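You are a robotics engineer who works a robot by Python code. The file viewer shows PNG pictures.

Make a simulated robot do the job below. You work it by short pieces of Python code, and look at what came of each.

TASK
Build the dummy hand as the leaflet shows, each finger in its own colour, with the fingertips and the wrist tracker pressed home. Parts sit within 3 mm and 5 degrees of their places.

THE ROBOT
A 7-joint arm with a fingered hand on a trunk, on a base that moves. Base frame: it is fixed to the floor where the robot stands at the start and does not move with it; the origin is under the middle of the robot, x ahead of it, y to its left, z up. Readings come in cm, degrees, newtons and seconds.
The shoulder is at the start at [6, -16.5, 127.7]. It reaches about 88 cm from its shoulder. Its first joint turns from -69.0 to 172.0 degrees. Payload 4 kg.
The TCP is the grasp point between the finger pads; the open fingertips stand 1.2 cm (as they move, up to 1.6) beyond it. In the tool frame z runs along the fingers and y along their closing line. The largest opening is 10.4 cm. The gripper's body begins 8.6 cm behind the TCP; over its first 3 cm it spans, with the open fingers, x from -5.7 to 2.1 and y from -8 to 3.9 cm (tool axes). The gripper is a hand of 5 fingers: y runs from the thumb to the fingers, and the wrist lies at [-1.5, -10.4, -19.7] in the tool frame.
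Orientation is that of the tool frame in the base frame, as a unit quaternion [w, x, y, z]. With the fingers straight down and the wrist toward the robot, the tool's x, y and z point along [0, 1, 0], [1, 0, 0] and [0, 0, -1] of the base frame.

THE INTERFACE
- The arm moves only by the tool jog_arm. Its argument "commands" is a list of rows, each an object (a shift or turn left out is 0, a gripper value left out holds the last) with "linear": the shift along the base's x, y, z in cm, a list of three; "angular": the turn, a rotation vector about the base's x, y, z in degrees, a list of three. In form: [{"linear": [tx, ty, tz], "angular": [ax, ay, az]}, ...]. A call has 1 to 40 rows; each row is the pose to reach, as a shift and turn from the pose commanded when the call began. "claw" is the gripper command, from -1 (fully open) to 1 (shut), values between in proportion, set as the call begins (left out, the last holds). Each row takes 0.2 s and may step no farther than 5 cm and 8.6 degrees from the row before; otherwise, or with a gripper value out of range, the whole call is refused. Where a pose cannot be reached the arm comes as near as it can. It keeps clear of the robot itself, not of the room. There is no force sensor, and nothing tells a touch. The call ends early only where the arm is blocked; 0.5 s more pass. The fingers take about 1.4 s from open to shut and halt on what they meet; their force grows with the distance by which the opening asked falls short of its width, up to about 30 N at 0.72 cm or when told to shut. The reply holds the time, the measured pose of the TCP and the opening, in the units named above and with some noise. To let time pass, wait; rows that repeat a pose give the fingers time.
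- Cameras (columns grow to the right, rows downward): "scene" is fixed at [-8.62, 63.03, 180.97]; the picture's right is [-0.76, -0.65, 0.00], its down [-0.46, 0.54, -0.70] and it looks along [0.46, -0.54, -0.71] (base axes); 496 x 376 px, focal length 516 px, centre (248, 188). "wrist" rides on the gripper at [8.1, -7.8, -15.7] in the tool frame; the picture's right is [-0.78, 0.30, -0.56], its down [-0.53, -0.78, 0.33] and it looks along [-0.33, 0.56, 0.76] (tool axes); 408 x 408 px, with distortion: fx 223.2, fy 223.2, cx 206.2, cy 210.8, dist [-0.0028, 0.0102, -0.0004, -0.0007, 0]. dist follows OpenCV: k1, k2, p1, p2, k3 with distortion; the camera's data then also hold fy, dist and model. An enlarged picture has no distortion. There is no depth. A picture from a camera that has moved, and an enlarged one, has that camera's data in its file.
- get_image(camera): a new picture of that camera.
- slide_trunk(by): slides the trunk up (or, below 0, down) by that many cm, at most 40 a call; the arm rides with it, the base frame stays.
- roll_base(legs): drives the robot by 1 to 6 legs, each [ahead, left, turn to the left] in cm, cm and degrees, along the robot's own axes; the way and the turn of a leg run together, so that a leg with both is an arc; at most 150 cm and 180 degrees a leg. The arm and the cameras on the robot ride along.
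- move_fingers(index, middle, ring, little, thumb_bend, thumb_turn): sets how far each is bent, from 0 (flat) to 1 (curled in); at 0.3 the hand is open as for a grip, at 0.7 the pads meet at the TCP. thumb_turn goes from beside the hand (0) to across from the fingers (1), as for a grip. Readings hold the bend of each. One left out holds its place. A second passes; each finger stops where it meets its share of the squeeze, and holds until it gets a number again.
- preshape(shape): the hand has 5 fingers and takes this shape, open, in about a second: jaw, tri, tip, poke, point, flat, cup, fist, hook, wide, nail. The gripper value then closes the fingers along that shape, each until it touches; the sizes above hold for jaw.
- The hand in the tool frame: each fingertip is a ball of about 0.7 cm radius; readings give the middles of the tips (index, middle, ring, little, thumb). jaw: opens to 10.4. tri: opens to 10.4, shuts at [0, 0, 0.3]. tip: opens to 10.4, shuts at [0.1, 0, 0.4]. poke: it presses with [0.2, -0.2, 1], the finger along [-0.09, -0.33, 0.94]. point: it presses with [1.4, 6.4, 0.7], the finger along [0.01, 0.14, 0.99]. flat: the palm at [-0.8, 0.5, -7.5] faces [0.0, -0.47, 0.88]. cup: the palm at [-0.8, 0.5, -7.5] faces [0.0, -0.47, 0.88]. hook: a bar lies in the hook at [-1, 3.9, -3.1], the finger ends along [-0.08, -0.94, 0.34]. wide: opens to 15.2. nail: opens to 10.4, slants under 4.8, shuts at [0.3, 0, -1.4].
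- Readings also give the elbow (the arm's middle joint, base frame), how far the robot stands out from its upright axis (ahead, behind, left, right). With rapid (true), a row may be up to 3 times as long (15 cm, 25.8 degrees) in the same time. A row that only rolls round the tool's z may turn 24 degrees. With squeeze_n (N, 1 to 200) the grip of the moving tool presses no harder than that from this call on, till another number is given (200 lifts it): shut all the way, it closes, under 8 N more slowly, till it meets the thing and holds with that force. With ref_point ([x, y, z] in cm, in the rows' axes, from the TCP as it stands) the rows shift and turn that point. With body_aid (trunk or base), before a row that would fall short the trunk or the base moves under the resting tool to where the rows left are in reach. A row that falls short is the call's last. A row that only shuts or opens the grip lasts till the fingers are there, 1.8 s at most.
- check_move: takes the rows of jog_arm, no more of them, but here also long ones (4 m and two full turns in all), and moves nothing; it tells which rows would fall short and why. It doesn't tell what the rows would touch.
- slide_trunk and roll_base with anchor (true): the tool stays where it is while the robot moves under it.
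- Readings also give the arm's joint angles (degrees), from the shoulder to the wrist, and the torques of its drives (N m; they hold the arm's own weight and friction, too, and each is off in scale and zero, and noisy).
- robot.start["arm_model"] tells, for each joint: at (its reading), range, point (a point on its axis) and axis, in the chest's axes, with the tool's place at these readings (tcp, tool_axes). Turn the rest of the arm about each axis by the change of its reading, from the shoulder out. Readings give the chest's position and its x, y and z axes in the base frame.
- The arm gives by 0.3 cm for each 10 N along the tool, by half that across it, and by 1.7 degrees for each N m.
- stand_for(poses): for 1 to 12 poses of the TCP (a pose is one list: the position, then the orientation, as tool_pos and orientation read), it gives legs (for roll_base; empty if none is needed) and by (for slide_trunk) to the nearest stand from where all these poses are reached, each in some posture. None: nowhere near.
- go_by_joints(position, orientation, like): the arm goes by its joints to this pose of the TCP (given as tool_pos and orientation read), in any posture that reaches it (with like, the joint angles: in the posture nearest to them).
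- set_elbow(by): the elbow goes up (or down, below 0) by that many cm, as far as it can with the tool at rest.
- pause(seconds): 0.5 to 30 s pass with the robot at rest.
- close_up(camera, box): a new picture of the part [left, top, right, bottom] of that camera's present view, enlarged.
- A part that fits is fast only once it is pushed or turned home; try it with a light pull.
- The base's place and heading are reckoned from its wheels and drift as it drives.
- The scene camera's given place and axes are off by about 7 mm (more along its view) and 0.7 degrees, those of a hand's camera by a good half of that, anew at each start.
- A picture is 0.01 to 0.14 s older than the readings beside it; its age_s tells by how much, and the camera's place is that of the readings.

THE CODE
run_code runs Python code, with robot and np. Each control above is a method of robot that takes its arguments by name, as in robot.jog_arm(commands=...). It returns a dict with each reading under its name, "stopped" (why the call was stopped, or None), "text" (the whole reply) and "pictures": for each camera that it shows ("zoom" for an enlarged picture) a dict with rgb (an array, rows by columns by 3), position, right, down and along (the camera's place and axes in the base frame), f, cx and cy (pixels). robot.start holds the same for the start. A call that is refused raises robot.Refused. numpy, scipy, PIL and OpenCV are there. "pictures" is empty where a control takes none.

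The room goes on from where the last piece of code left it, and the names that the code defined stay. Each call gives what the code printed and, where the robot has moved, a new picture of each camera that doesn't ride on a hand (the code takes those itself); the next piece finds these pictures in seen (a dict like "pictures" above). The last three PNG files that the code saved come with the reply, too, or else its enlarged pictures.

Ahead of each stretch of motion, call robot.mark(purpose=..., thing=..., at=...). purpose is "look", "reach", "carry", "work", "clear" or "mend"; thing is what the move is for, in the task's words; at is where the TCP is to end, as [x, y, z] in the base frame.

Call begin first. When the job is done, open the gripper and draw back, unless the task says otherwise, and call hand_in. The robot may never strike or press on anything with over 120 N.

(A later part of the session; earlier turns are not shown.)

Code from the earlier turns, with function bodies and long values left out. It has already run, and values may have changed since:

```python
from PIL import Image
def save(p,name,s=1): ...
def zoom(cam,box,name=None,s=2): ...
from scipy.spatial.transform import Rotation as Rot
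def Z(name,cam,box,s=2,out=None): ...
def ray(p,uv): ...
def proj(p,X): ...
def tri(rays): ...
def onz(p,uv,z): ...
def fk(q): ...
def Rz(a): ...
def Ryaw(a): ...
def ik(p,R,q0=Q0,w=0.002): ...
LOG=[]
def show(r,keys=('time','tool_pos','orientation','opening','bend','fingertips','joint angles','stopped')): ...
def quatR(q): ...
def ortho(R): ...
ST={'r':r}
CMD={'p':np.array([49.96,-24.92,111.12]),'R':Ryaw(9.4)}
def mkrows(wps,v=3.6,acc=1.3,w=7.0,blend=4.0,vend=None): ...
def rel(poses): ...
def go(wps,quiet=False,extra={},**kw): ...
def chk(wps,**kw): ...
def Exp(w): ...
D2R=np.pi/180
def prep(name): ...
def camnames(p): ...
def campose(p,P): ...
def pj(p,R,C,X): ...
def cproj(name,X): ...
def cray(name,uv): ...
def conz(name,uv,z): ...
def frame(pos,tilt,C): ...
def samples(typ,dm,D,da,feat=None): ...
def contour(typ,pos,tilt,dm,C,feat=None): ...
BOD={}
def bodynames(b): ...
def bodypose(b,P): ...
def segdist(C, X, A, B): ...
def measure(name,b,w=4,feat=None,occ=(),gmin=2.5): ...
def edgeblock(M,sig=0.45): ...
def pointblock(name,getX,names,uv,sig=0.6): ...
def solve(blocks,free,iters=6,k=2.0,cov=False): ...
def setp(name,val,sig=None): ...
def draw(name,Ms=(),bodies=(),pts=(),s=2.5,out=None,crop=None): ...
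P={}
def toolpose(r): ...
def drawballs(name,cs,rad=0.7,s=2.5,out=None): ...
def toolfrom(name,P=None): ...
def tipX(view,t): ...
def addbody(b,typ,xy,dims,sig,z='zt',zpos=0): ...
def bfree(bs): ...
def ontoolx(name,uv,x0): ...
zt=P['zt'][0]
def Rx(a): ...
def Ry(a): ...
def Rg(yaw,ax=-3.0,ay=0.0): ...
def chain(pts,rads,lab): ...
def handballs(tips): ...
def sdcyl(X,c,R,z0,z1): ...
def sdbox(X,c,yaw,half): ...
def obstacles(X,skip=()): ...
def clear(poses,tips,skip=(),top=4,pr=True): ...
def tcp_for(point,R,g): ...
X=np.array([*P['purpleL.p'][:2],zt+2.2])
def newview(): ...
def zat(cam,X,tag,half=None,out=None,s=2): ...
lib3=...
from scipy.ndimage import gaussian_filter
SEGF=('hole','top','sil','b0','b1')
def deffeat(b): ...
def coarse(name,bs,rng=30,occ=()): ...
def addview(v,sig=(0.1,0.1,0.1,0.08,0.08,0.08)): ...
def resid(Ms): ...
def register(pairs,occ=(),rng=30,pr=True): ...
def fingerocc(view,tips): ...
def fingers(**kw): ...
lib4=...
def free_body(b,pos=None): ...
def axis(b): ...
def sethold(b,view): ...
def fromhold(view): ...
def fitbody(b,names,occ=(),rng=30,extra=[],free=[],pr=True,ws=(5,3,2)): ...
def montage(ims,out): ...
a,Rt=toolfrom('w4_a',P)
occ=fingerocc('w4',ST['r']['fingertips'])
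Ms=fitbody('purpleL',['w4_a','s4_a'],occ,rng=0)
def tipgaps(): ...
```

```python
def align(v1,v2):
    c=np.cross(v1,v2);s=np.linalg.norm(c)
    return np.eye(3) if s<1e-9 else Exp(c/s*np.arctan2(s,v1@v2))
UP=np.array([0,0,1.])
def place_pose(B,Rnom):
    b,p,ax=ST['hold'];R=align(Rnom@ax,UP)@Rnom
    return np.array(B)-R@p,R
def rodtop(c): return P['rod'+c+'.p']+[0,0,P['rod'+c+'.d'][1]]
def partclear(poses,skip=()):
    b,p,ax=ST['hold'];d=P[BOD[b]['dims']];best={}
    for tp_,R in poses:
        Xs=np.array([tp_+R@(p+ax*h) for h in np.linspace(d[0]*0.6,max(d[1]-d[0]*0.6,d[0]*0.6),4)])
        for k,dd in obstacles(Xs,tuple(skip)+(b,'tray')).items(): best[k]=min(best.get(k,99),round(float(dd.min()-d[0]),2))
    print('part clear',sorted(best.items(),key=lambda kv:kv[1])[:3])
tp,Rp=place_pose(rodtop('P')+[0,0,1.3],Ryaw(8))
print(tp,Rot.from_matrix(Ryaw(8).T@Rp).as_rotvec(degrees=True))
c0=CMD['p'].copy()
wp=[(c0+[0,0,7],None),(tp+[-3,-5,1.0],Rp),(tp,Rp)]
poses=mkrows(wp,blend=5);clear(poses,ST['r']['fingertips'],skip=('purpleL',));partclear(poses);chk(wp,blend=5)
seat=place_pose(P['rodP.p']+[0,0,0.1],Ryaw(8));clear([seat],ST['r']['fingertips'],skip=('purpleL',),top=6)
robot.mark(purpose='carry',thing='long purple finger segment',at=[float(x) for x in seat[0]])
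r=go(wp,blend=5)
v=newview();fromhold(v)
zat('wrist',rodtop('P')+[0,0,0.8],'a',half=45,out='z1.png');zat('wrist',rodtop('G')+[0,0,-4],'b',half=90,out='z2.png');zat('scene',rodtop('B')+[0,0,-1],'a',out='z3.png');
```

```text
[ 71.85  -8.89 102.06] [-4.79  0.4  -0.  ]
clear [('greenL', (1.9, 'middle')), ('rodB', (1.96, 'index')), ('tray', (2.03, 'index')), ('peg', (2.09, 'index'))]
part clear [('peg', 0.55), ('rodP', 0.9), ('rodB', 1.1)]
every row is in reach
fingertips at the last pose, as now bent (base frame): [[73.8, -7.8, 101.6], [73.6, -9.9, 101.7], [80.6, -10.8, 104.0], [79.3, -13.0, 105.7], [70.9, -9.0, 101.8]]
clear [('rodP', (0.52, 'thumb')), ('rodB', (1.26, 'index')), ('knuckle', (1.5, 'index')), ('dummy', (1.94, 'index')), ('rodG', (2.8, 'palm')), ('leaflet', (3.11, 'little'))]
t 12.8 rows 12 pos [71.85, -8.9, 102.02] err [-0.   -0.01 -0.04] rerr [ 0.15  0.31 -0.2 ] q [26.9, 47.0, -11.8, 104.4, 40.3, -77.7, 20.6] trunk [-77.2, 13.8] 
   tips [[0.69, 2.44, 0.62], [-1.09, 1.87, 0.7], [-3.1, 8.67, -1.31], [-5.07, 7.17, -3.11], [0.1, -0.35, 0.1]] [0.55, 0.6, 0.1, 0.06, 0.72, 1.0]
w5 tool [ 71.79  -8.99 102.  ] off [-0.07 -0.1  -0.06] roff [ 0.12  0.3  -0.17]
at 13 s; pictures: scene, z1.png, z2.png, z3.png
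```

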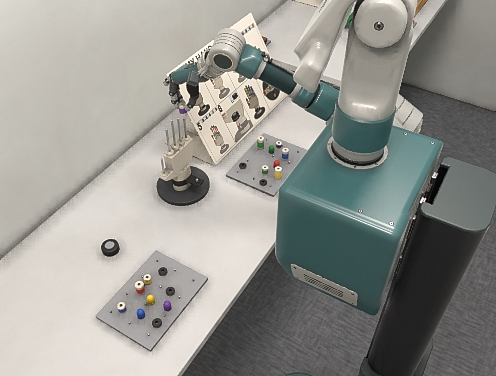

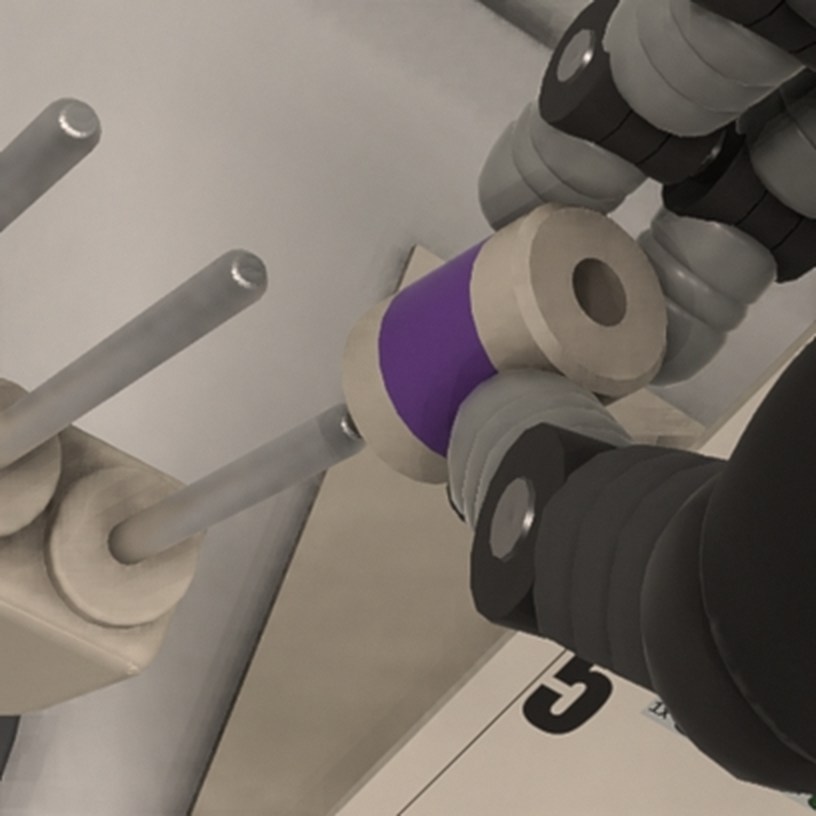

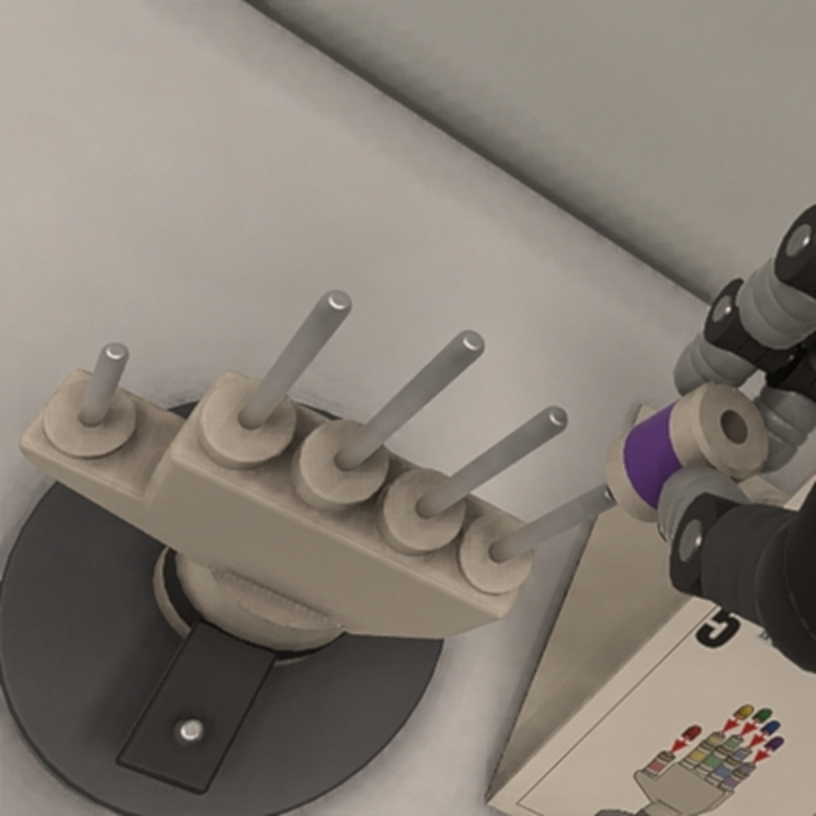

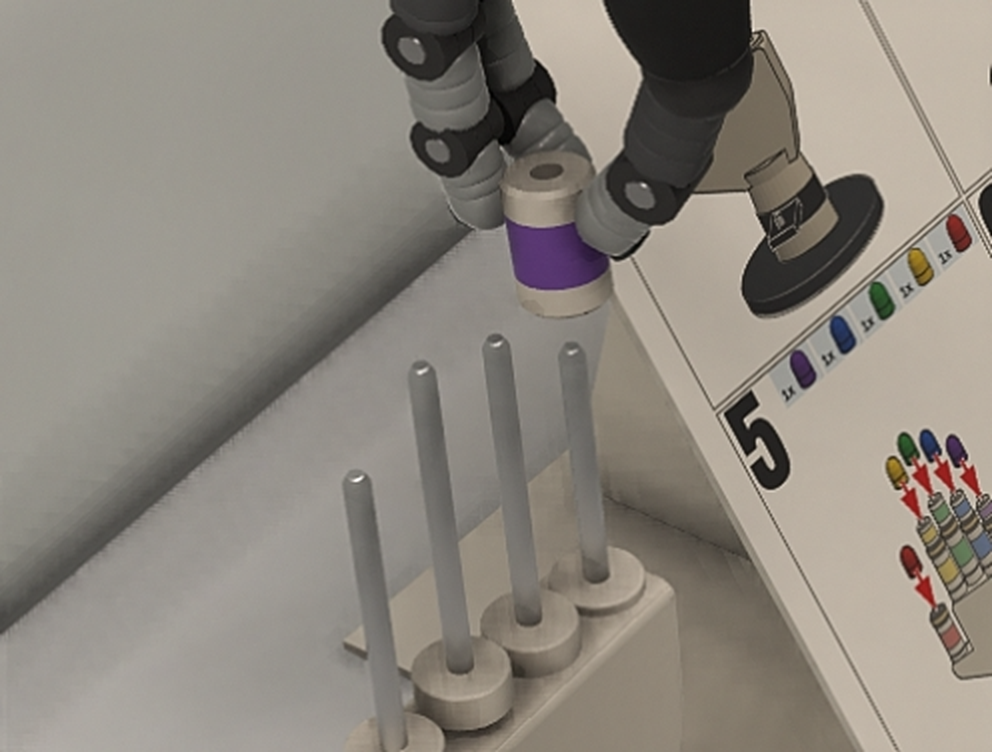

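```python
RODS=['rod'+c for c in 'PBGYR']
def partocc(b):
    pos,_=bodypose(b,P);d=P[BOD[b]['dims']];ax=axis(b)
    return [(pos+ax*min(0.3,d[1]/2),pos+ax*max(d[1]-0.3,d[1]/2),d[0]+0.15)]
occ=fingerocc(v,ST['r']['fingertips'])
Mr=register([('w5_b',RODS),('w5_a',['rodP','rodB','rodG'])],occ=occ+partocc('purpleL'),rng=12)
fromhold(v)
Ms=fitbody('purpleL',['w5_a'],occ)
Ms=fitbody('purpleL',['w5_a','s5_a'],occ,rng=0)
sethold('purpleL',v);tipgaps()
print('base-rodtop',P['purpleL.p']-rodtop('P'))
Msr=[measure('s5_a',b,w=2) for b in RODS[:4]];print(resid(Msr))
montage([draw('w5_a',Ms+Mr,s=1.8),draw('s5_a',Ms+Msr,s=2.5,crop=(400,100,900,834))],'z1.png')
```

```text
v_w5 [-0.08 -0.09  0.09 -0.06 -0.11 -0.  ] sd [0.01 0.01 0.01] [('w5_b', 'rodP', 53, 0.09), ('w5_b', 'rodB', 65, 0.07), ('w5_b', 'rodG', 64, 0.1), ('w5_b', 'rodY', 66, 0.06), ('w5_b', 'rodR', 63, 0.13), ('w5_a', 'rodP', 53, 0.09), ('w5_a', 'rodB', 55, 0.1), ('w5_a', 'rodG', 22, 0.12)]
purpleL [72.47 -8.65 99.44] tilt [ 7.6  -3.69] sd [0.01 0.01 0.02] [0.16 0.13] [('w5_a', 'purpleL', 78, 0.16)]
purpleL [72.45 -8.64 99.47] tilt [ 7.55 -3.62] sd [0.01 0.   0.01] [0.14 0.11] [('w5_a', 'purpleL', 79, 0.14), ('s5_a', 'purpleL', 72, 0.12)]
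in tool: base [0.33 0.55 2.7 ] axis [-0.071, 0.2, -0.977]
  finger 0 height 2.38 radial 1.53  finger 1 height 2.32 radial 1.54  finger 4 height 2.37 radial 1.41
base-rodtop [-0.14  0.09  1.38]
[('s5_a', 'rodP', 66, 0.13), ('s5_a', 'rodB', 65, 0.09), ('s5_a', 'rodG', 66, 0.09), ('s5_a', 'rodY', 59, 0.1)]
at 13 s; pictures: z1.png
```

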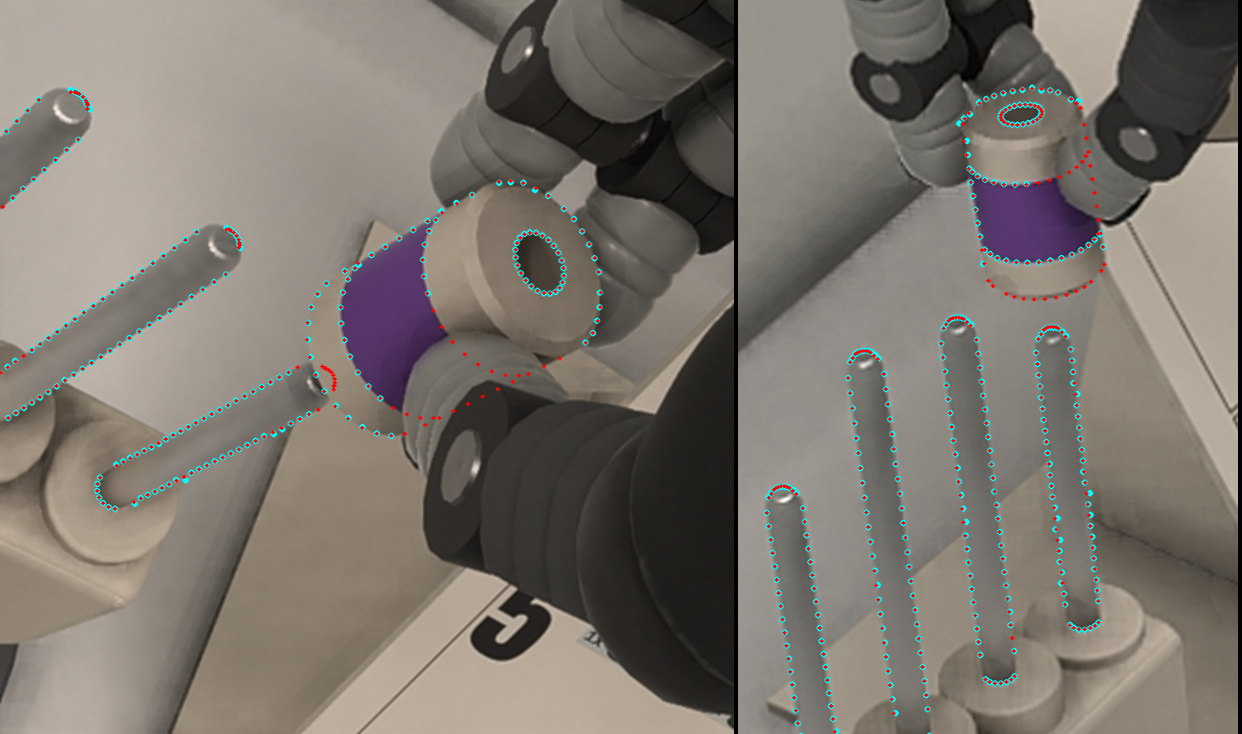

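```python
def tocmd(tp_,R_):
    a,Rt=toolfrom(ST['view']+'_full',P)
    return tp_-(a-CMD['p']),R_@Rt.T@CMD['R']
def look_rod(c,out='z1.png',keep=True,rng=12,extra_rods=None):
    """register the view on the stand and fit the held part"""
    b=ST['hold'][0];old=P['v_'+ST['view']].copy();v=newview()
    if keep: P['v_'+v]=old.copy()
    fromhold(v);ctr=(P[b+'.p']+axis(b)*P[BOD[b]['dims']][1]/2)
    na=zat('wrist',ctr+[0,0,-1.0],'a',half=45);nb=zat('wrist',rodtop('G')+[0,1,-5],'b',half=90);ns=zat('scene',(ctr+rodtop(c))/2+[0,0,-1],'a')
    occ=fingerocc(v,ST['r']['fingertips']);mounted=[m for m in BOD if BOD[m].get('on')]
    o2=occ+partocc(b)
    Mr=register2(nb,na,o2,mounted,rng)
    fromhold(v);fitbody(b,[na],occ,pr=False);p1=P[b+'.p'].copy()
    Ms=fitbody(b,[na,ns],occ,rng=0);sethold(b,v);tipgaps()
    print('wrist-only diff',p1-P[b+'.p'],' BASE-RODTOP',P[b+'.p']-rodtop(c),'tilt',P[b+'.t'])
    Msr=[measure(ns,r_,w=2,occ=o2+[o for m in mounted for o in partocc(m)]) for r_ in RODS];print('scene rods',[x[2:] for x in resid(Msr)])
    if out: montage([draw(na,Ms+Mr,s=1.6),draw(ns,Ms+Msr,s=1.74,crop=(200,0,660,654))],out)
def register2(nb,na,occ,mounted,rng):
    vn='v_'+prep(nb)['view'];mo=[o for m in mounted for o in partocc(m)]
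    d=coarse(nb,RODS+mounted,rng,occ);P[vn]=P[vn]-np.r_[d,0,0,0]
    for w in (4,2.5,2):
        Ms=[measure(n,r_,w=w,occ=occ+mo) for n in (nb,na) for r_ in RODS]
        Ms+=[measure(n,m,w=w,feat=('sil','b0','b1') if BOD[m]['typ']!='tip' else ('sil','top'),occ=occ+[o for m2 in mounted if BOD[m2]['on']!=BOD[m]['on'] for o in partocc(m2)]) for n in (nb,na) for m in mounted]
        sd=solve([edgeblock(M) for M in Ms],[vn],iters=3)
    rs=resid(Ms);print(vn,P[vn],'sd',sd[vn][:3],'n',sum(x[2] for x in rs),'worst',sorted(rs,key=lambda x:-x[3]*(x[2]>8))[:2])
    return Ms
tp,Rp=place_pose(rodtop('P')+[0,0,0.35],Ryaw(8))
seat=place_pose(P['rodP.p']+[0,0,0.1],Ryaw(8));clear([seat],ST['r']['fingertips'],skip=('purpleL',),top=6)
r=go([tocmd(tp,Rp)],v=1.5,w=4,acc=0.6)
look_rod('P')
```

```text
clear [('rodP', (0.39, 'thumb')), ('rodB', (0.6, 'index')), ('knuckle', (1.65, 'index')), ('dummy', (1.98, 'middle')), ('rodG', (2.17, 'palm')), ('leaflet', (4.16, 'little'))]
t 14.3 rows 5 pos [71.46, -8.78, 100.94] err [-0.19  0.04  0.  ] rerr [ 0.15 -0.03 -0.09] q [20.0, 47.2, -11.2, 109.7, 31.1, -70.3, 22.9] trunk [-77.2, 13.8] 
   tips [[0.69, 2.44, 0.62], [-1.09, 1.87, 0.7], [-3.1, 8.67, -1.31], [-5.07, 7.17, -3.11], [0.1, -0.35, 0.1]] [0.55, 0.6, 0.1, 0.06, 0.72, 1.0]
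w6 tool [ 71.53  -8.79 100.93] off [-0.12  0.02 -0.01] roff [ 0.07 -0.15 -0.18]
v_w6 [-0.09 -0.16  0.06  0.   -0.08  0.02] sd [0.01 0.01 0.01] n 422 worst [('w6_a', 'rodG', 24, 0.17), ('w6_a', 'rodP', 48, 0.15)]
purpleL [72.55 -8.66 98.45] tilt [-0.32 -0.03] sd [0.01 0.01 0.01] [0.13 0.11] [('w6_a', 'purpleL', 76, 0.18), ('s6_a', 'purpleL', 66, 0.11)]
in tool: base [0.33 0.56 2.71] axis [-0.072, 0.201, -0.977]
  finger 0 height 2.4 radial 1.51  finger 1 height 2.33 radial 1.53  finger 4 height 2.39 radial 1.42
wrist-only diff [-0.01  0.    0.01]  BASE-RODTOP [-0.04  0.06  0.36] tilt [-0.32 -0.03]
scene rods [(51, 0.13), (66, 0.11), (66, 0.11), (57, 0.1)]
at 14 s; pictures: scene, z1.png
```

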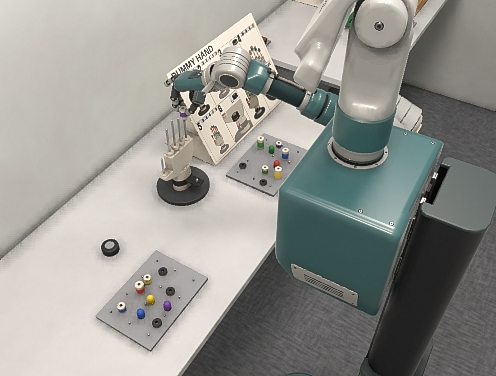

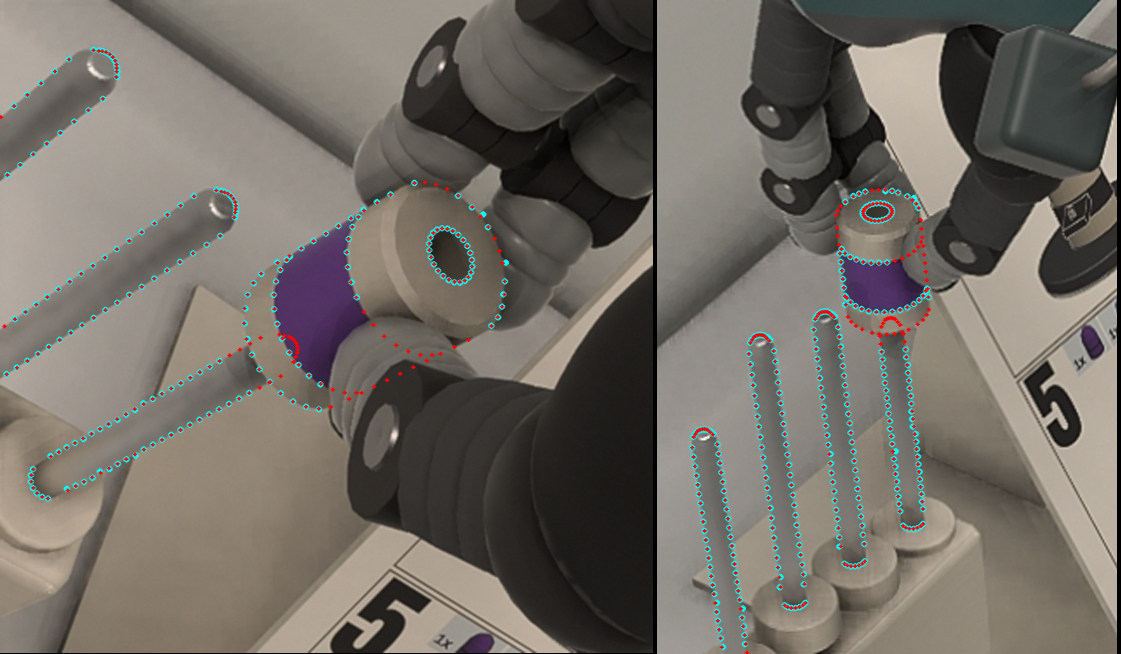

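```python
def pose_at(c,dz,Rnom=None):
    return tocmd(*place_pose(rodtop(c)+[0,0,dz],Ryaw(8) if Rnom is None else Rnom))
r=go([pose_at('P',0.1),pose_at('P',-1.5)],v=0.6,acc=0.4,blend=0.1)
look_rod('P')
```

```text
t 15.9 rows 5 pos [71.54, -8.94, 99.14] err [-0.17 -0.06  0.06] rerr [-0.03 -0.03  0.06] q [18.3, 46.8, -11.5, 108.5, 30.1, -68.1, 22.6] trunk [-77.2, 13.8] 
   tips [[0.71, 2.46, 0.67], [-1.09, 1.87, 0.7], [-3.1, 8.67, -1.31], [-5.07, 7.17, -3.11], [0.1, -0.35, 0.1]] [0.54, 0.6, 0.1, 0.06, 0.72, 1.0]
w7 tool [71.52 -8.94 99.04] off [-0.18 -0.06 -0.03] roff [-0.06 -0.05 -0.11]
v_w7 [-0.09 -0.17  0.08 -0.07 -0.05 -0.02] sd [0.01 0.01 0.01] n 401 worst [('w7_a', 'rodP', 33, 0.21), ('w7_a', 'rodB', 57, 0.13)]
purpleL [72.54 -8.73 96.58] tilt [ 0.15 -2.1 ] sd [0.01 0.01 0.01] [0.13 0.11] [('w7_a', 'purpleL', 78, 0.18), ('s7_a', 'purpleL', 66, 0.08)]
in tool: base [0.44 0.62 2.71] axis [-0.112, 0.196, -0.974]
  finger 0 height 2.32 radial 1.5  finger 1 height 2.38 radial 1.52  finger 4 height 2.39 radial 1.46
wrist-only diff [ 0. -0. -0.]  BASE-RODTOP [-0.04 -0.01 -1.51] tilt [ 0.15 -2.1 ]
scene rods [(35, 0.14), (65, 0.11), (66, 0.08), (65, 0.09)]
at 16 s; pictures: scene, z1.png
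```

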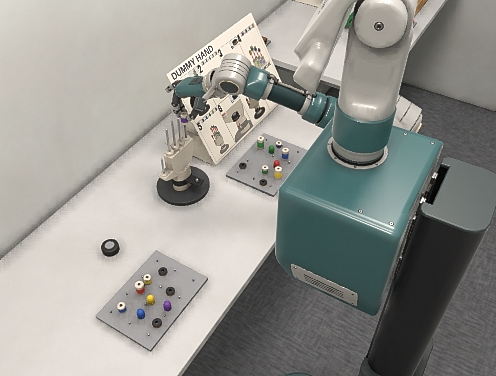

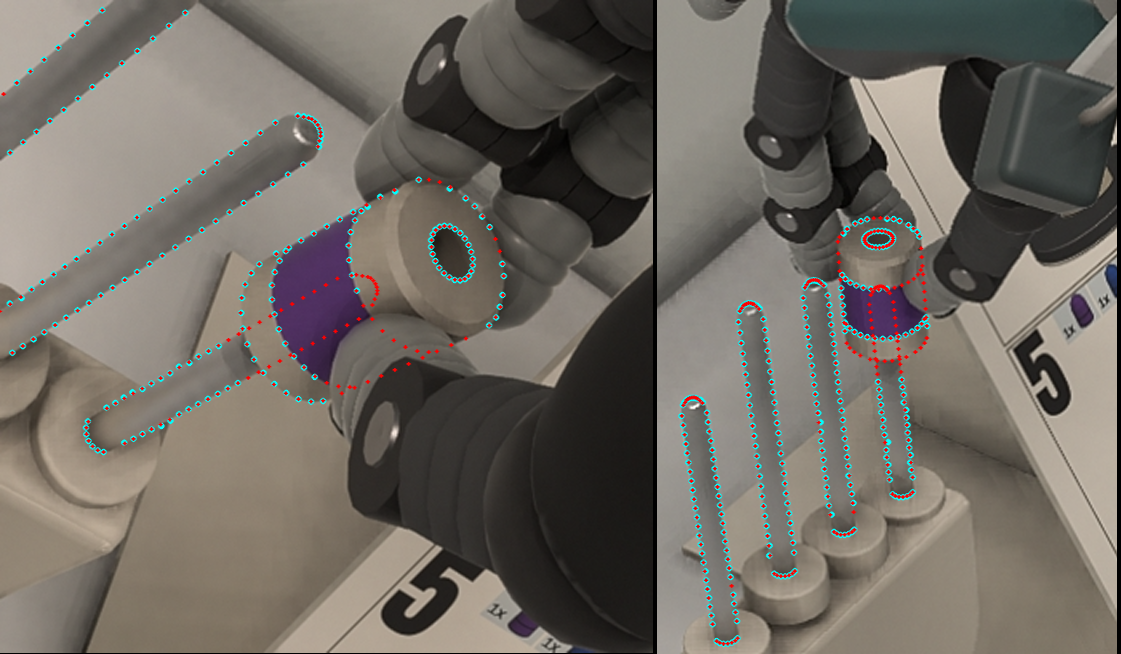

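```python
def gripheight():
    b,p,ax=ST['hold'];return float(np.mean([(np.array(ST['r']['fingertips'][i])-p)@ax for i in (0,4)]))
def slide_to(c,zbase,**kw):
    b=ST['hold'][0];gp=P[b+'.p']+axis(b)*gripheight()
    dxy=P['rod'+c+'.p'][:2]-gp[:2];dz=zbase-P[b+'.p'][2];print('slide',dxy,dz)
    c0=CMD['p'].copy()
    return go([(c0+np.r_[dxy,max(dz*0.25,-0.5)],None),(c0+np.r_[dxy,dz],None)],blend=0.3,**dict(dict(v=1.0,acc=0.5,vend=(0.3,0.3)),**kw))
r=slide_to('P',P['rodP.p'][2]+0.08)
look_rod('P');print('above seat',P['purpleL.p'][2]-P['rodP.p'][2])
```

```text
slide [0.04 0.09] -4.742326018641037
t 17.9 rows 7 pos [71.59, -9.04, 94.35] err [-0.16 -0.25  0.02] rerr [-0.11  0.04  0.05] q [14.6, 44.5, -12.7, 104.8, 26.4, -61.8, 22.4] trunk [-77.2, 13.8] 
   tips [[0.71, 2.46, 0.67], [-1.09, 1.87, 0.7], [-3.1, 8.67, -1.31], [-5.07, 7.17, -3.11], [0.1, -0.35, 0.1]] [0.54, 0.6, 0.1, 0.06, 0.72, 1.0]
w8 tool [71.53 -9.05 94.31] off [-0.22 -0.26 -0.02] roff [-0.07 -0.04 -0.06]
v_w8 [-0.01 -0.    0.09 -0.07  0.02 -0.08] sd [0.01 0.01 0.01] n 360 worst [('w8_a', 'rodP', 20, 0.41), ('w8_b', 'rodP', 24, 0.4)]
purpleL [72.57 -8.77 91.86] tilt [0.24 0.25] sd [0.01 0.01 0.01] [0.14 0.12] [('w8_a', 'purpleL', 69, 0.14), ('s8_a', 'purpleL', 61, 0.36)]
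in tool: base [0.36 0.58 2.69] axis [-0.072, 0.202, -0.977]
  finger 0 height 2.33 radial 1.52  finger 1 height 2.31 radial 1.55  finger 4 height 2.36 radial 1.44
wrist-only diff [ 0.02 -0.01 -0.03]  BASE-RODTOP [-0.02 -0.04 -6.23] tilt [0.24 0.25]
scene rods [(29, 0.17), (66, 0.17), (65, 0.15), (66, 0.09), (11, 0.13)]
above seat 0.102824873838955
at 18 s; pictures: scene, z1.png
```

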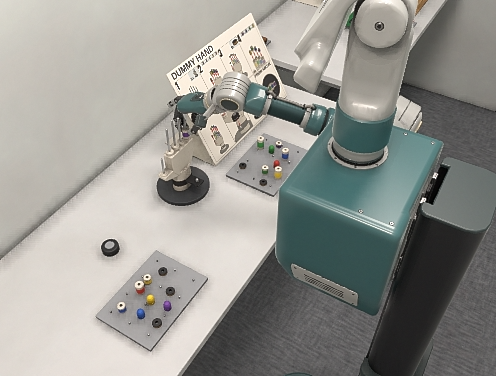

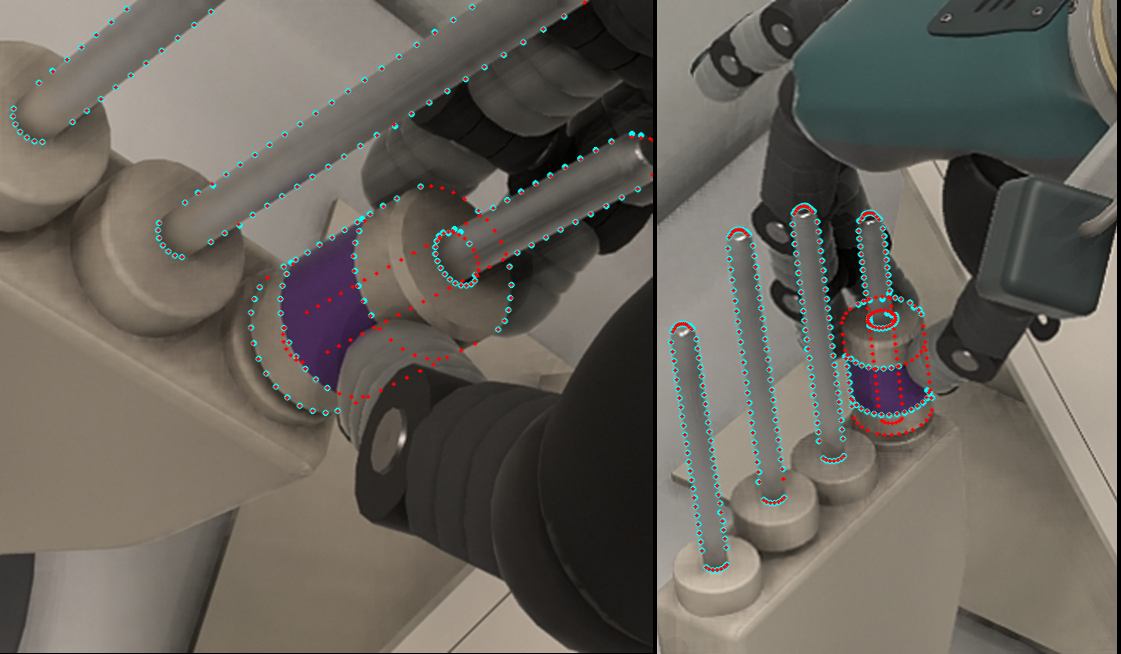

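```python
robot.mark(purpose='clear',thing='long purple finger segment',at=[float(x) for x in CMD['p']+[0,0,9]])
r=fingers(index=0.53,middle=0.53,thumb_bend=0.57)
def mount(b,c,z):
    BOD[b]['on']=c;BOD[b]['z']=None;setp(b+'.p',[*P['rod'+c+'.p'][:2],z],50);setp(b+'.t',[0,0],15)
mount('purpleL','P',P['rodP.p'][2])
def scan(b,h,G,ax=-8,ay=0,yaws=range(-60,75,10),tips=None,skip=('tray',)):
    pos,_=bodypose(b,P);X=pos+[0,0,h];tips=ST['r']['fingertips'] if tips is None else tips
    for y in yaws:
        R=Rg(y,ax,ay);tp=tcp_for(X,R,G);L=clear([(tp+[0,0,dz],R) for dz in (0,1,2.5)],tips,skip=(b,)+tuple(skip),pr=False)
        print(y,L[:3])
G=np.array([-0.15,0.55,0.35])
scan('blueL',2.9,G)
a,Rt=toolfrom(ST['view']+'_full',P)
clear([(a+[0,0,dz],Rt) for dz in np.arange(0,9,0.5)],ST['r']['fingertips'],top=5);
```

```text
t 19.2 open 4.13 tips [[0.61, 3.19, 0.55], [-1.15, 2.79, 0.57], [-3.1, 8.67, -1.31], [-5.07, 7.17, -3.11], [-0.01, -2.47, 0.25]] [0.5, 0.54, 0.1, 0.06, 0.51, 1.0] None
-60 [('redT', (0.36, 'thumb')), ('yellowL', (1.94, 'thumb')), ('purpleS', (1.94, 'index'))]
-50 [('redT', (0.93, 'thumb')), ('greenT', (1.63, 'index')), ('peg', (1.81, 'thumb'))]
-40 [('greenT', (1.22, 'index')), ('redT', (1.51, 'thumb')), ('peg', (1.62, 'thumb'))]
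-30 [('greenT', (0.88, 'index')), ('peg', (1.48, 'thumb')), ('redT', (2.08, 'thumb'))]
-20 [('greenT', (0.67, 'index')), ('peg', (1.41, 'thumb')), ('purpleS', (2.1, 'middle'))]
-10 [('greenT', (0.64, 'index')), ('peg', (1.41, 'thumb')), ('purpleS', (2.07, 'middle'))]
0 [('greenT', (0.78, 'index')), ('peg', (1.47, 'thumb')), ('purpleS', (2.14, 'middle'))]
10 [('greenT', (0.95, 'middle')), ('greenL', (1.42, 'ring')), ('peg', (1.6, 'thumb'))]
20 [('greenT', (0.83, 'middle')), ('greenL', (0.96, 'ring')), ('peg', (1.79, 'thumb'))]
30 [('greenT', (0.87, 'middle')), ('greenL', (0.96, 'ring')), ('redT', (1.74, 'index'))]
40 [('greenT', (1.05, 'middle')), ('redT', (1.28, 'index')), ('greenL', (1.33, 'ring'))]
50 [('redT', (0.86, 'index')), ('greenT', (1.33, 'middle')), ('peg', (1.92, 'middle'))]
60 [('redT', (0.52, 'index')), ('greenT', (1.69, 'middle')), ('peg', (2.0, 'middle'))]
70 [('redT', (0.31, 'index')), ('peg', (2.02, 'thumb')), ('greenT', (2.08, 'middle'))]
clear [('purpleL', (0.45, 'index')), ('rodB', (0.67, 'index')), ('rodP', (1.15, 'index')), ('knuckle', (2.14, 'index')), ('rodG', (2.19, 'palm'))]
at 19 s; pictures: scene
```

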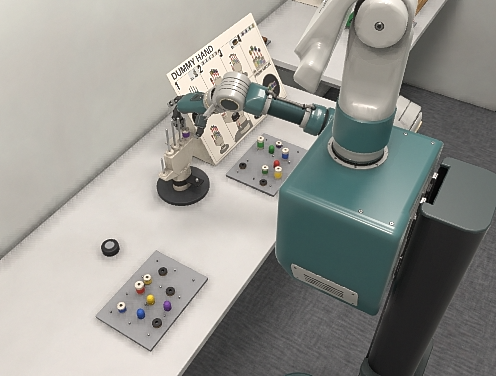

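```python
OFF=np.array([-0.2,-0.18,0.07])
def plan_pick(b,h,yaw,G,ax=-8,ay=0,rise=None,via=[],up=4.0):
    pos,_=bodypose(b,P);X=pos+[0,0,h];R=Rg(yaw,ax,ay);tp=tcp_for(X,R,G)
    ST['pick']=dict(b=b,X=X,R=R,tp=tp,G=np.array(G))
    wp=[] if rise is None else [(CMD['p']+rise,None)]
    wp+=[(np.array(p_),R_) for p_,R_ in via]+[(tp-OFF+[0,0,up],R),(tp-OFF,R)]
    return wp
def vet(wp,skip=(),held=False,**kw):
    poses=mkrows(wp,**kw);ps=[(CMD['p'],CMD['R'])]+poses
    fine=[]
    for (p1,R1),(p2,R2) in zip(ps[:-1],ps[1:]):
        fine+=[((p1+p2)/2+OFF,ortho(R1+R2)),(p2+OFF,R2)]
    L=clear(fine,ST['r']['fingertips'],skip=skip,top=5)
    if held: partclear(fine)
    t=robot.check_move(commands=rel(poses))['text'].split('\n')[0];print(len(poses),t)
    return L[0][1][0],t.startswith('every row')
def look_pick(out='z1.png',others=()):
    pk=ST['pick'];b=pk['b'];v=newview();P['v_'+v][:3]=[-0.05,-0.1,0.07]
    n=zat('wrist',pk['X']-[0,0,0.5],'a',half=45)
    Ms=register([(n,[b]+list(others))],occ=fingerocc(v,ST['r']['fingertips']))
    a,Rt=toolfrom(n,P);print('part in tool',Rt.T@(pk['X']-a),'wanted',pk['G'],'true-cmd',a-CMD['p'])
    if out: draw(n,Ms,out=out,s=1.5)
G=np.array([-0.2,0.75,0.35])
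wp=plan_pick('blueL',2.9,5,G,rise=[0,0,8],up=7)
kw=dict(blend=[3,4],vend=(1.5,1.0))
m,ok=vet(wp,**kw)
assert m>0.3 and ok
robot.mark(purpose='reach',thing='long blue finger segment',at=[float(x) for x in ST['pick']['tp']])
r=go(wp,extra={'squeeze_n':5},**kw)
look_pick()
zat('scene',rodtop('B')+[0,0,-3],'b',out='z2.png',s=1.5);
```

```text
clear [('purpleL', (0.47, 'middle')), ('blueL', (0.56, 'middle')), ('rodB', (0.78, 'index')), ('greenT', (1.06, 'index')), ('rodP', (1.18, 'middle'))]
16 every row is in reach
t 23.4 rows 16 pos [55.56, -31.56, 80.1] err [-0.07 -0.04 -0.07] rerr [-0.02 -0.12 -0.04] q [-32.6, 50.2, 19.2, 90.4, 66.9, -28.7, -15.8] trunk [-77.2, 13.8] 
   tips [[0.62, 3.3, 0.53], [-1.1, 3.01, 0.37], [-3.1, 8.67, -1.31], [-5.12, 7.37, -3.22], [0.05, -2.56, 0.38]] [0.49, 0.53, 0.1, 0.04, 0.55, 1.0]
w9 tool [ 55.37 -31.59  80.14] off [-0.26 -0.07 -0.03] roff [ 0.08 -0.13 -0.18]
v_w9 [ 0.09 -0.03  0.09 -0.02  0.02  0.  ] sd [0.02 0.02 0.02] [('w9_a', 'blueL', 88, 0.31)]
part in tool [-0.27  0.72  0.33] wanted [-0.2   0.75  0.35] true-cmd [-0.18 -0.11  0.06]
at 23 s; pictures: scene, z1.png, z2.png
```

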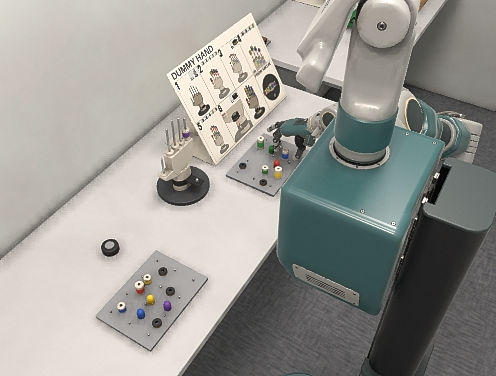

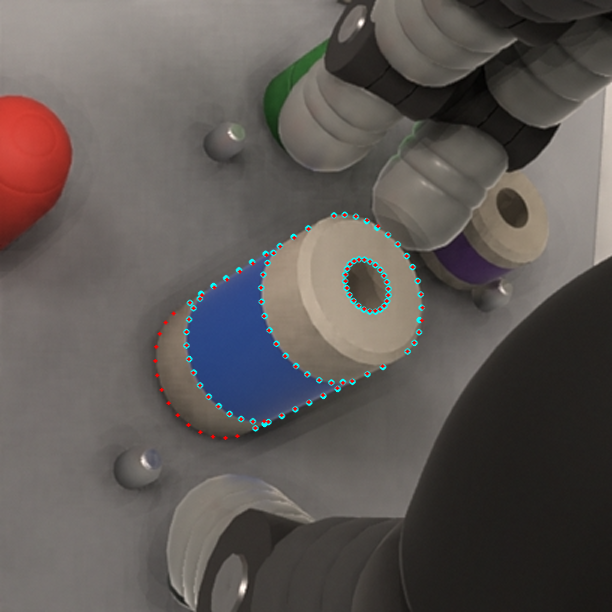

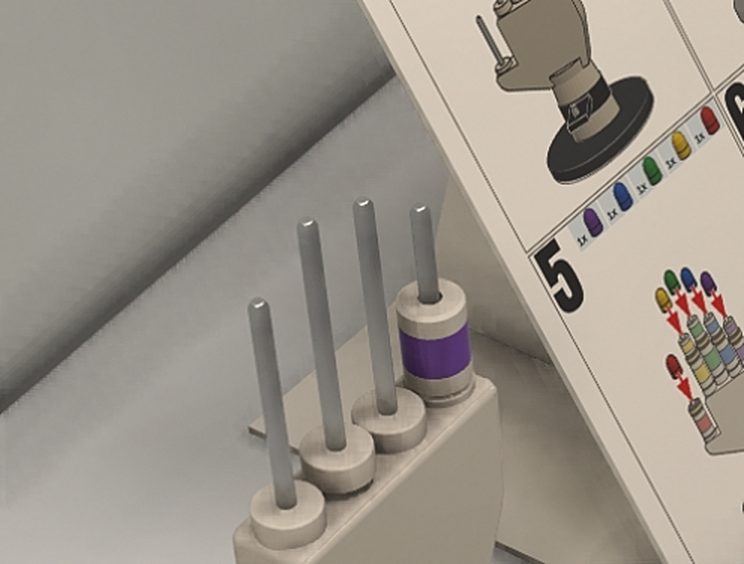

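```python
def look_grip(out='z1.png',scene=True):
    pk=ST['pick'];b=pk['b'];old=P['v_'+ST['view']].copy();v=newview();P['v_'+v]=old
    a,Rt=toolfrom(v+'_full',P);t=np.array(ST['r']['fingertips']);pos,_=bodypose(b,P)
    free_body(b)
    n=zat('wrist',pk['X']-[0,0,0.5],'a',half=45);occ=fingerocc(v,t)
    Ms=fitbody(b,[n],occ,rng=50);print('moved',P[b+'.p']-pos);sethold(b,v);tipgaps()
    if out: draw(n,Ms,out=out,s=1.5)
r=fingers(index=0.7,middle=0.7,thumb_bend=0.69)
look_grip()
```

```text
t 24.7 open 2.63 tips [[0.81, 2.73, 0.46], [-1.21, 2.39, 0.44], [-3.1, 8.67, -1.31], [-5.12, 7.37, -3.22], [-0.11, -1.44, 0.3]] [0.54, 0.57, 0.1, 0.04, 0.65, 1.0] None
w10 tool [ 55.36 -31.6   80.15] off [-0.27 -0.08 -0.02] roff [ 0.07 -0.12 -0.17]
blueL [ 56.28 -31.84  77.08] tilt [-0.45 -0.04] sd [0.01 0.01 0.02] [0.11 0.1 ] [('w10_a', 'blueL', 85, 0.26)]
moved [ 0.04 -0.01 -0.03]
in tool: base [-0.27  0.36  3.25] axis [0.001, 0.133, -0.991]
  finger 0 height 3.08 radial 2.26  finger 1 height 3.05 radial 1.89  finger 4 height 2.68 radial 2.18
at 25 s; pictures: scene, z1.png
```

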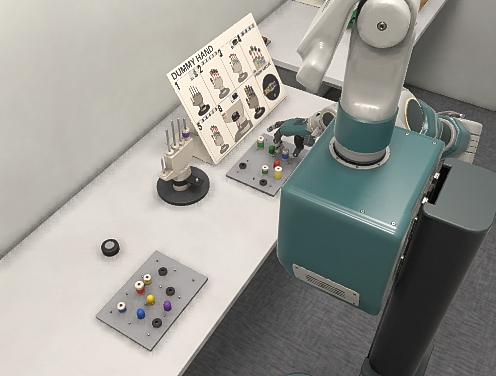

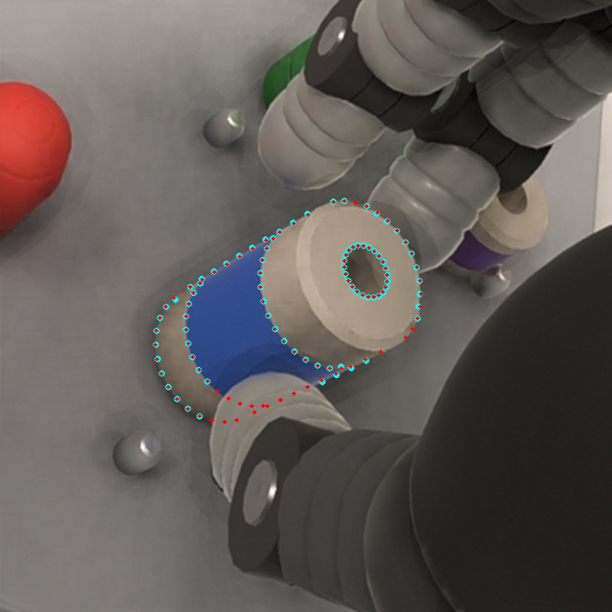

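```python
def wait(s):
    r=robot.pause(seconds=s);ST['r']=r;print('t',r['time'],'open',r['opening'],'tips',r['fingertips'],r['bend']);return r
wait(1.5)
look_grip()
```

```text
t 26.2 open 1.46 tips [[0.8, 2.4, 0.54], [-1.18, 2.31, 0.52], [-3.1, 8.67, -1.31], [-5.12, 7.37, -3.22], [0.09, -0.45, 0.1]] [0.56, 0.57, 0.1, 0.04, 0.69, 1.0]
w11 tool [ 55.36 -31.6   80.16] off [-0.27 -0.08 -0.01] roff [ 0.07 -0.15 -0.17]
blueL [ 56.41 -31.69  77.15] tilt [ 3.59 -2.08] sd [0.01 0.01 0.02] [0.13 0.1 ] [('w11_a', 'blueL', 79, 0.22)]
moved [0.14 0.16 0.07]
in tool: base [-0.13  0.51  3.21] axis [-0.041, 0.2, -0.979]
  finger 0 height 2.95 radial 1.69  finger 1 height 3.04 radial 1.54  finger 4 height 2.84 radial 1.6
at 26 s; pictures: scene, z1.png
```

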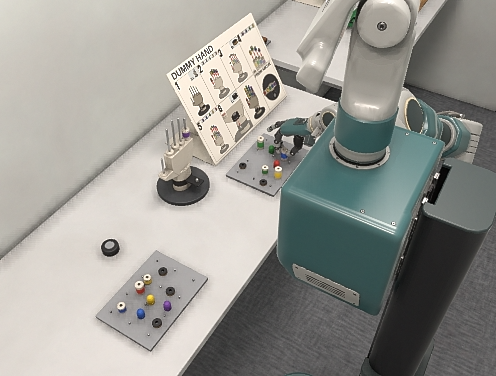

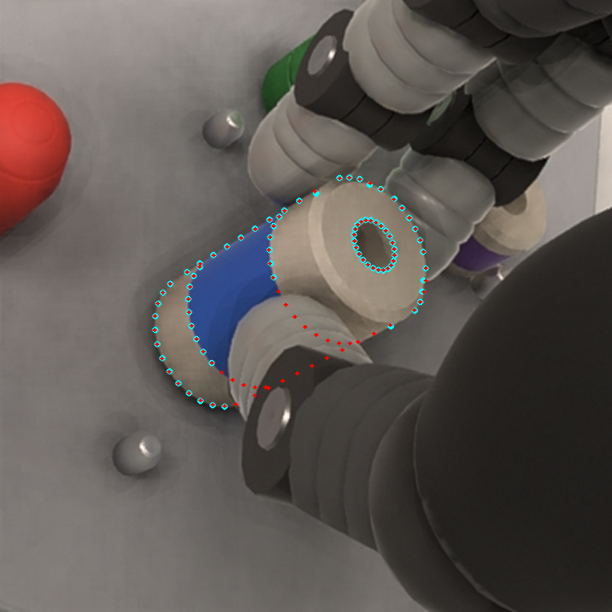

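```python
def carry(c,thing,zseat,Rnom=None,h=0.8,rise=7,via=None,blend=[5,3],minclear=0.25,extra={}):
    Rnom=Ryaw(8) if Rnom is None else Rnom;b=ST['hold'][0];ST['Rnom']=Rnom
    tp,Rp=place_pose(rodtop(c)+[0,0,h],Rnom);c0=CMD['p'].copy()
    d=(c0-tp)[:2];d=d/np.linalg.norm(d)
    top=max(tp[2]+1.5,place_pose(rodtop('G')+[0,0,1.5],Rnom)[0][2] if c!='P' and c0[1]<tp[1] else 0)
    if via is None: via=[(np.r_[tp[:2]+d*5-OFF[:2],top+0.5],Rp)]
    wp=[(c0+[0,0,rise],None)]+via+[(tp-OFF,Rp)]
    print('tool tilt',Rot.from_matrix(Ryaw(8).T@Rp).as_rotvec(degrees=True))
    m,ok=vet(wp,skip=(b,'tray'),held=True,blend=blend)
    seat=place_pose(np.r_[P['rod'+c+'.p'][:2],zseat],Rnom);print('at seat:',end='');clear([seat],ST['r']['fingertips'],skip=(b,),top=5)
    assert m>minclear and ok
    robot.mark(purpose='carry',thing=thing,at=[float(x) for x in seat[0]])
    go(wp,blend=blend,extra=extra)
    look_rod(c,rng=20)
carry('B','long blue finger segment',P['rodB.p'][2])
```

```text
tool tilt [-11.53  -2.34  -0.  ]
clear [('greenT', (1.71, 'middle')), ('peg', (2.1, 'thumb')), ('greenL', (2.14, 'ring')), ('redT', (2.27, 'index')), ('rodG', (2.57, 'index'))]
part clear [('rodB', 0.4), ('peg', 1.05), ('rodG', 1.16)]
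15 every row is in reach
at seat:clear [('purpleL', (0.34, 'middle')), ('rodG', (0.39, 'index')), ('rodB', (0.55, 'middle')), ('rodP', (0.91, 'middle')), ('knuckle', (1.97, 'index'))]
t 29.9 rows 15 pos [71.39, -6.17, 103.6] err [ 0.1  -0.08 -0.04] rerr [ 0.05 -0.02  0.24] q [26.9, 50.5, -18.2, 111.8, 34.2, -73.0, 29.6] trunk [-77.2, 13.8] 
   tips [[0.8, 2.4, 0.54], [-1.18, 2.31, 0.52], [-3.1, 8.67, -1.31], [-5.12, 7.37, -3.22], [0.05, -0.48, 0.01]] [0.56, 0.57, 0.1, 0.04, 0.69, 1.0]
w12 tool [ 71.14  -6.15 103.83] off [-0.15 -0.07  0.19] roff [ 0.04 -0.04  0.1 ]
v_w12 [ 0.02 -0.19 -0.08 -0.07 -0.17  0.16] sd [0.01 0.01 0.01] n 481 worst [('w12_a', 'purpleL', 48, 0.25), ('w12_a', 'rodP', 29, 0.22)]
blueL [ 72.36  -6.41 100.73] tilt [ 1.1  -0.16] sd [0.01 0.01 0.01] [0.11 0.1 ] [('w12_a', 'blueL', 76, 0.21), ('s12_a', 'blueL', 71, 0.2)]
in tool: base [-0.11  0.46  3.23] axis [-0.047, 0.221, -0.974]
  finger 0 height 3.01 radial 1.67  finger 1 height 3.1 radial 1.52  finger 4 height 2.92 radial 1.66
wrist-only diff [ 0.01 -0.   -0.  ]  BASE-RODTOP [ 0.1  -0.05  0.86] tilt [ 1.1  -0.16]
scene rods [(29, 0.12), (56, 0.08), (66, 0.09), (52, 0.08)]
at 30 s; pictures: scene, z1.png
```

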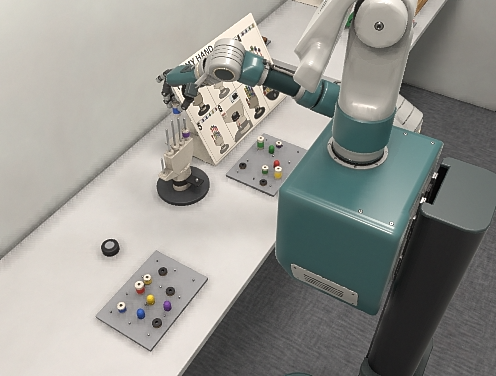

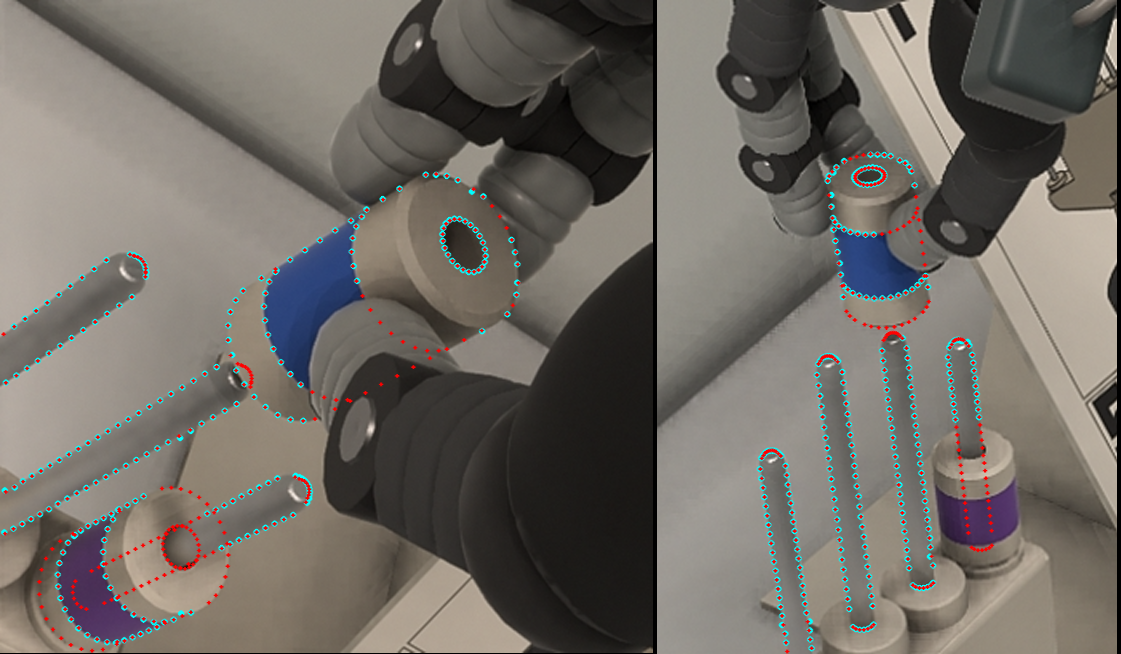

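```python
def thread(c,depth=1.3,bias=(0,0),look=True):
    bz=np.r_[bias,0]
    A=pose_at(c,0.25,ST['Rnom']);B=pose_at(c,-depth,ST['Rnom'])
    go([(A[0]+bz,A[1]),(B[0]+bz,B[1])],v=0.6,w=3,acc=0.4,blend=0.15)
    if look: look_rod(c)
thread('B')
```

```text
t 31.2 rows 5 pos [71.0, -5.99, 101.47] err [-0.13  0.03  0.01] rerr [-0.31  0.07 -0.03] q [23.2, 50.1, -18.4, 112.2, 30.4, -69.9, 31.1] trunk [-77.2, 13.8] 
   tips [[0.8, 2.4, 0.54], [-1.18, 2.31, 0.52], [-3.1, 8.67, -1.31], [-5.12, 7.37, -3.22], [0.09, -0.39, 0.0]] [0.56, 0.57, 0.1, 0.04, 0.69, 1.0]
w13 tool [ 70.95  -6.08 101.43] off [-0.18 -0.05 -0.03] roff [-0.17  0.12 -0.  ]
v_w13 [-0.13 -0.16  0.01 -0.1  -0.14  0.09] sd [0.01 0.01 0.01] n 436 worst [('w13_a', 'purpleL', 48, 0.22), ('w13_a', 'rodB', 37, 0.21)]
blueL [72.22 -6.34 98.48] tilt [-1.99 -0.66] sd [0.01 0.01 0.01] [0.11 0.09] [('w13_a', 'blueL', 79, 0.2), ('s13_a', 'blueL', 74, 0.16)]
in tool: base [-0.12  0.64  3.23] axis [-0.057, 0.182, -0.982]
  finger 0 height 2.91 radial 1.65  finger 1 height 3.03 radial 1.45  finger 4 height 2.97 radial 1.65
wrist-only diff [-0.02  0.01  0.03]  BASE-RODTOP [-0.03  0.03 -1.4 ] tilt [-1.99 -0.66]
scene rods [(18, 0.19), (39, 0.12), (66, 0.07), (60, 0.09)]
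at 31 s; pictures: scene, z1.png
```

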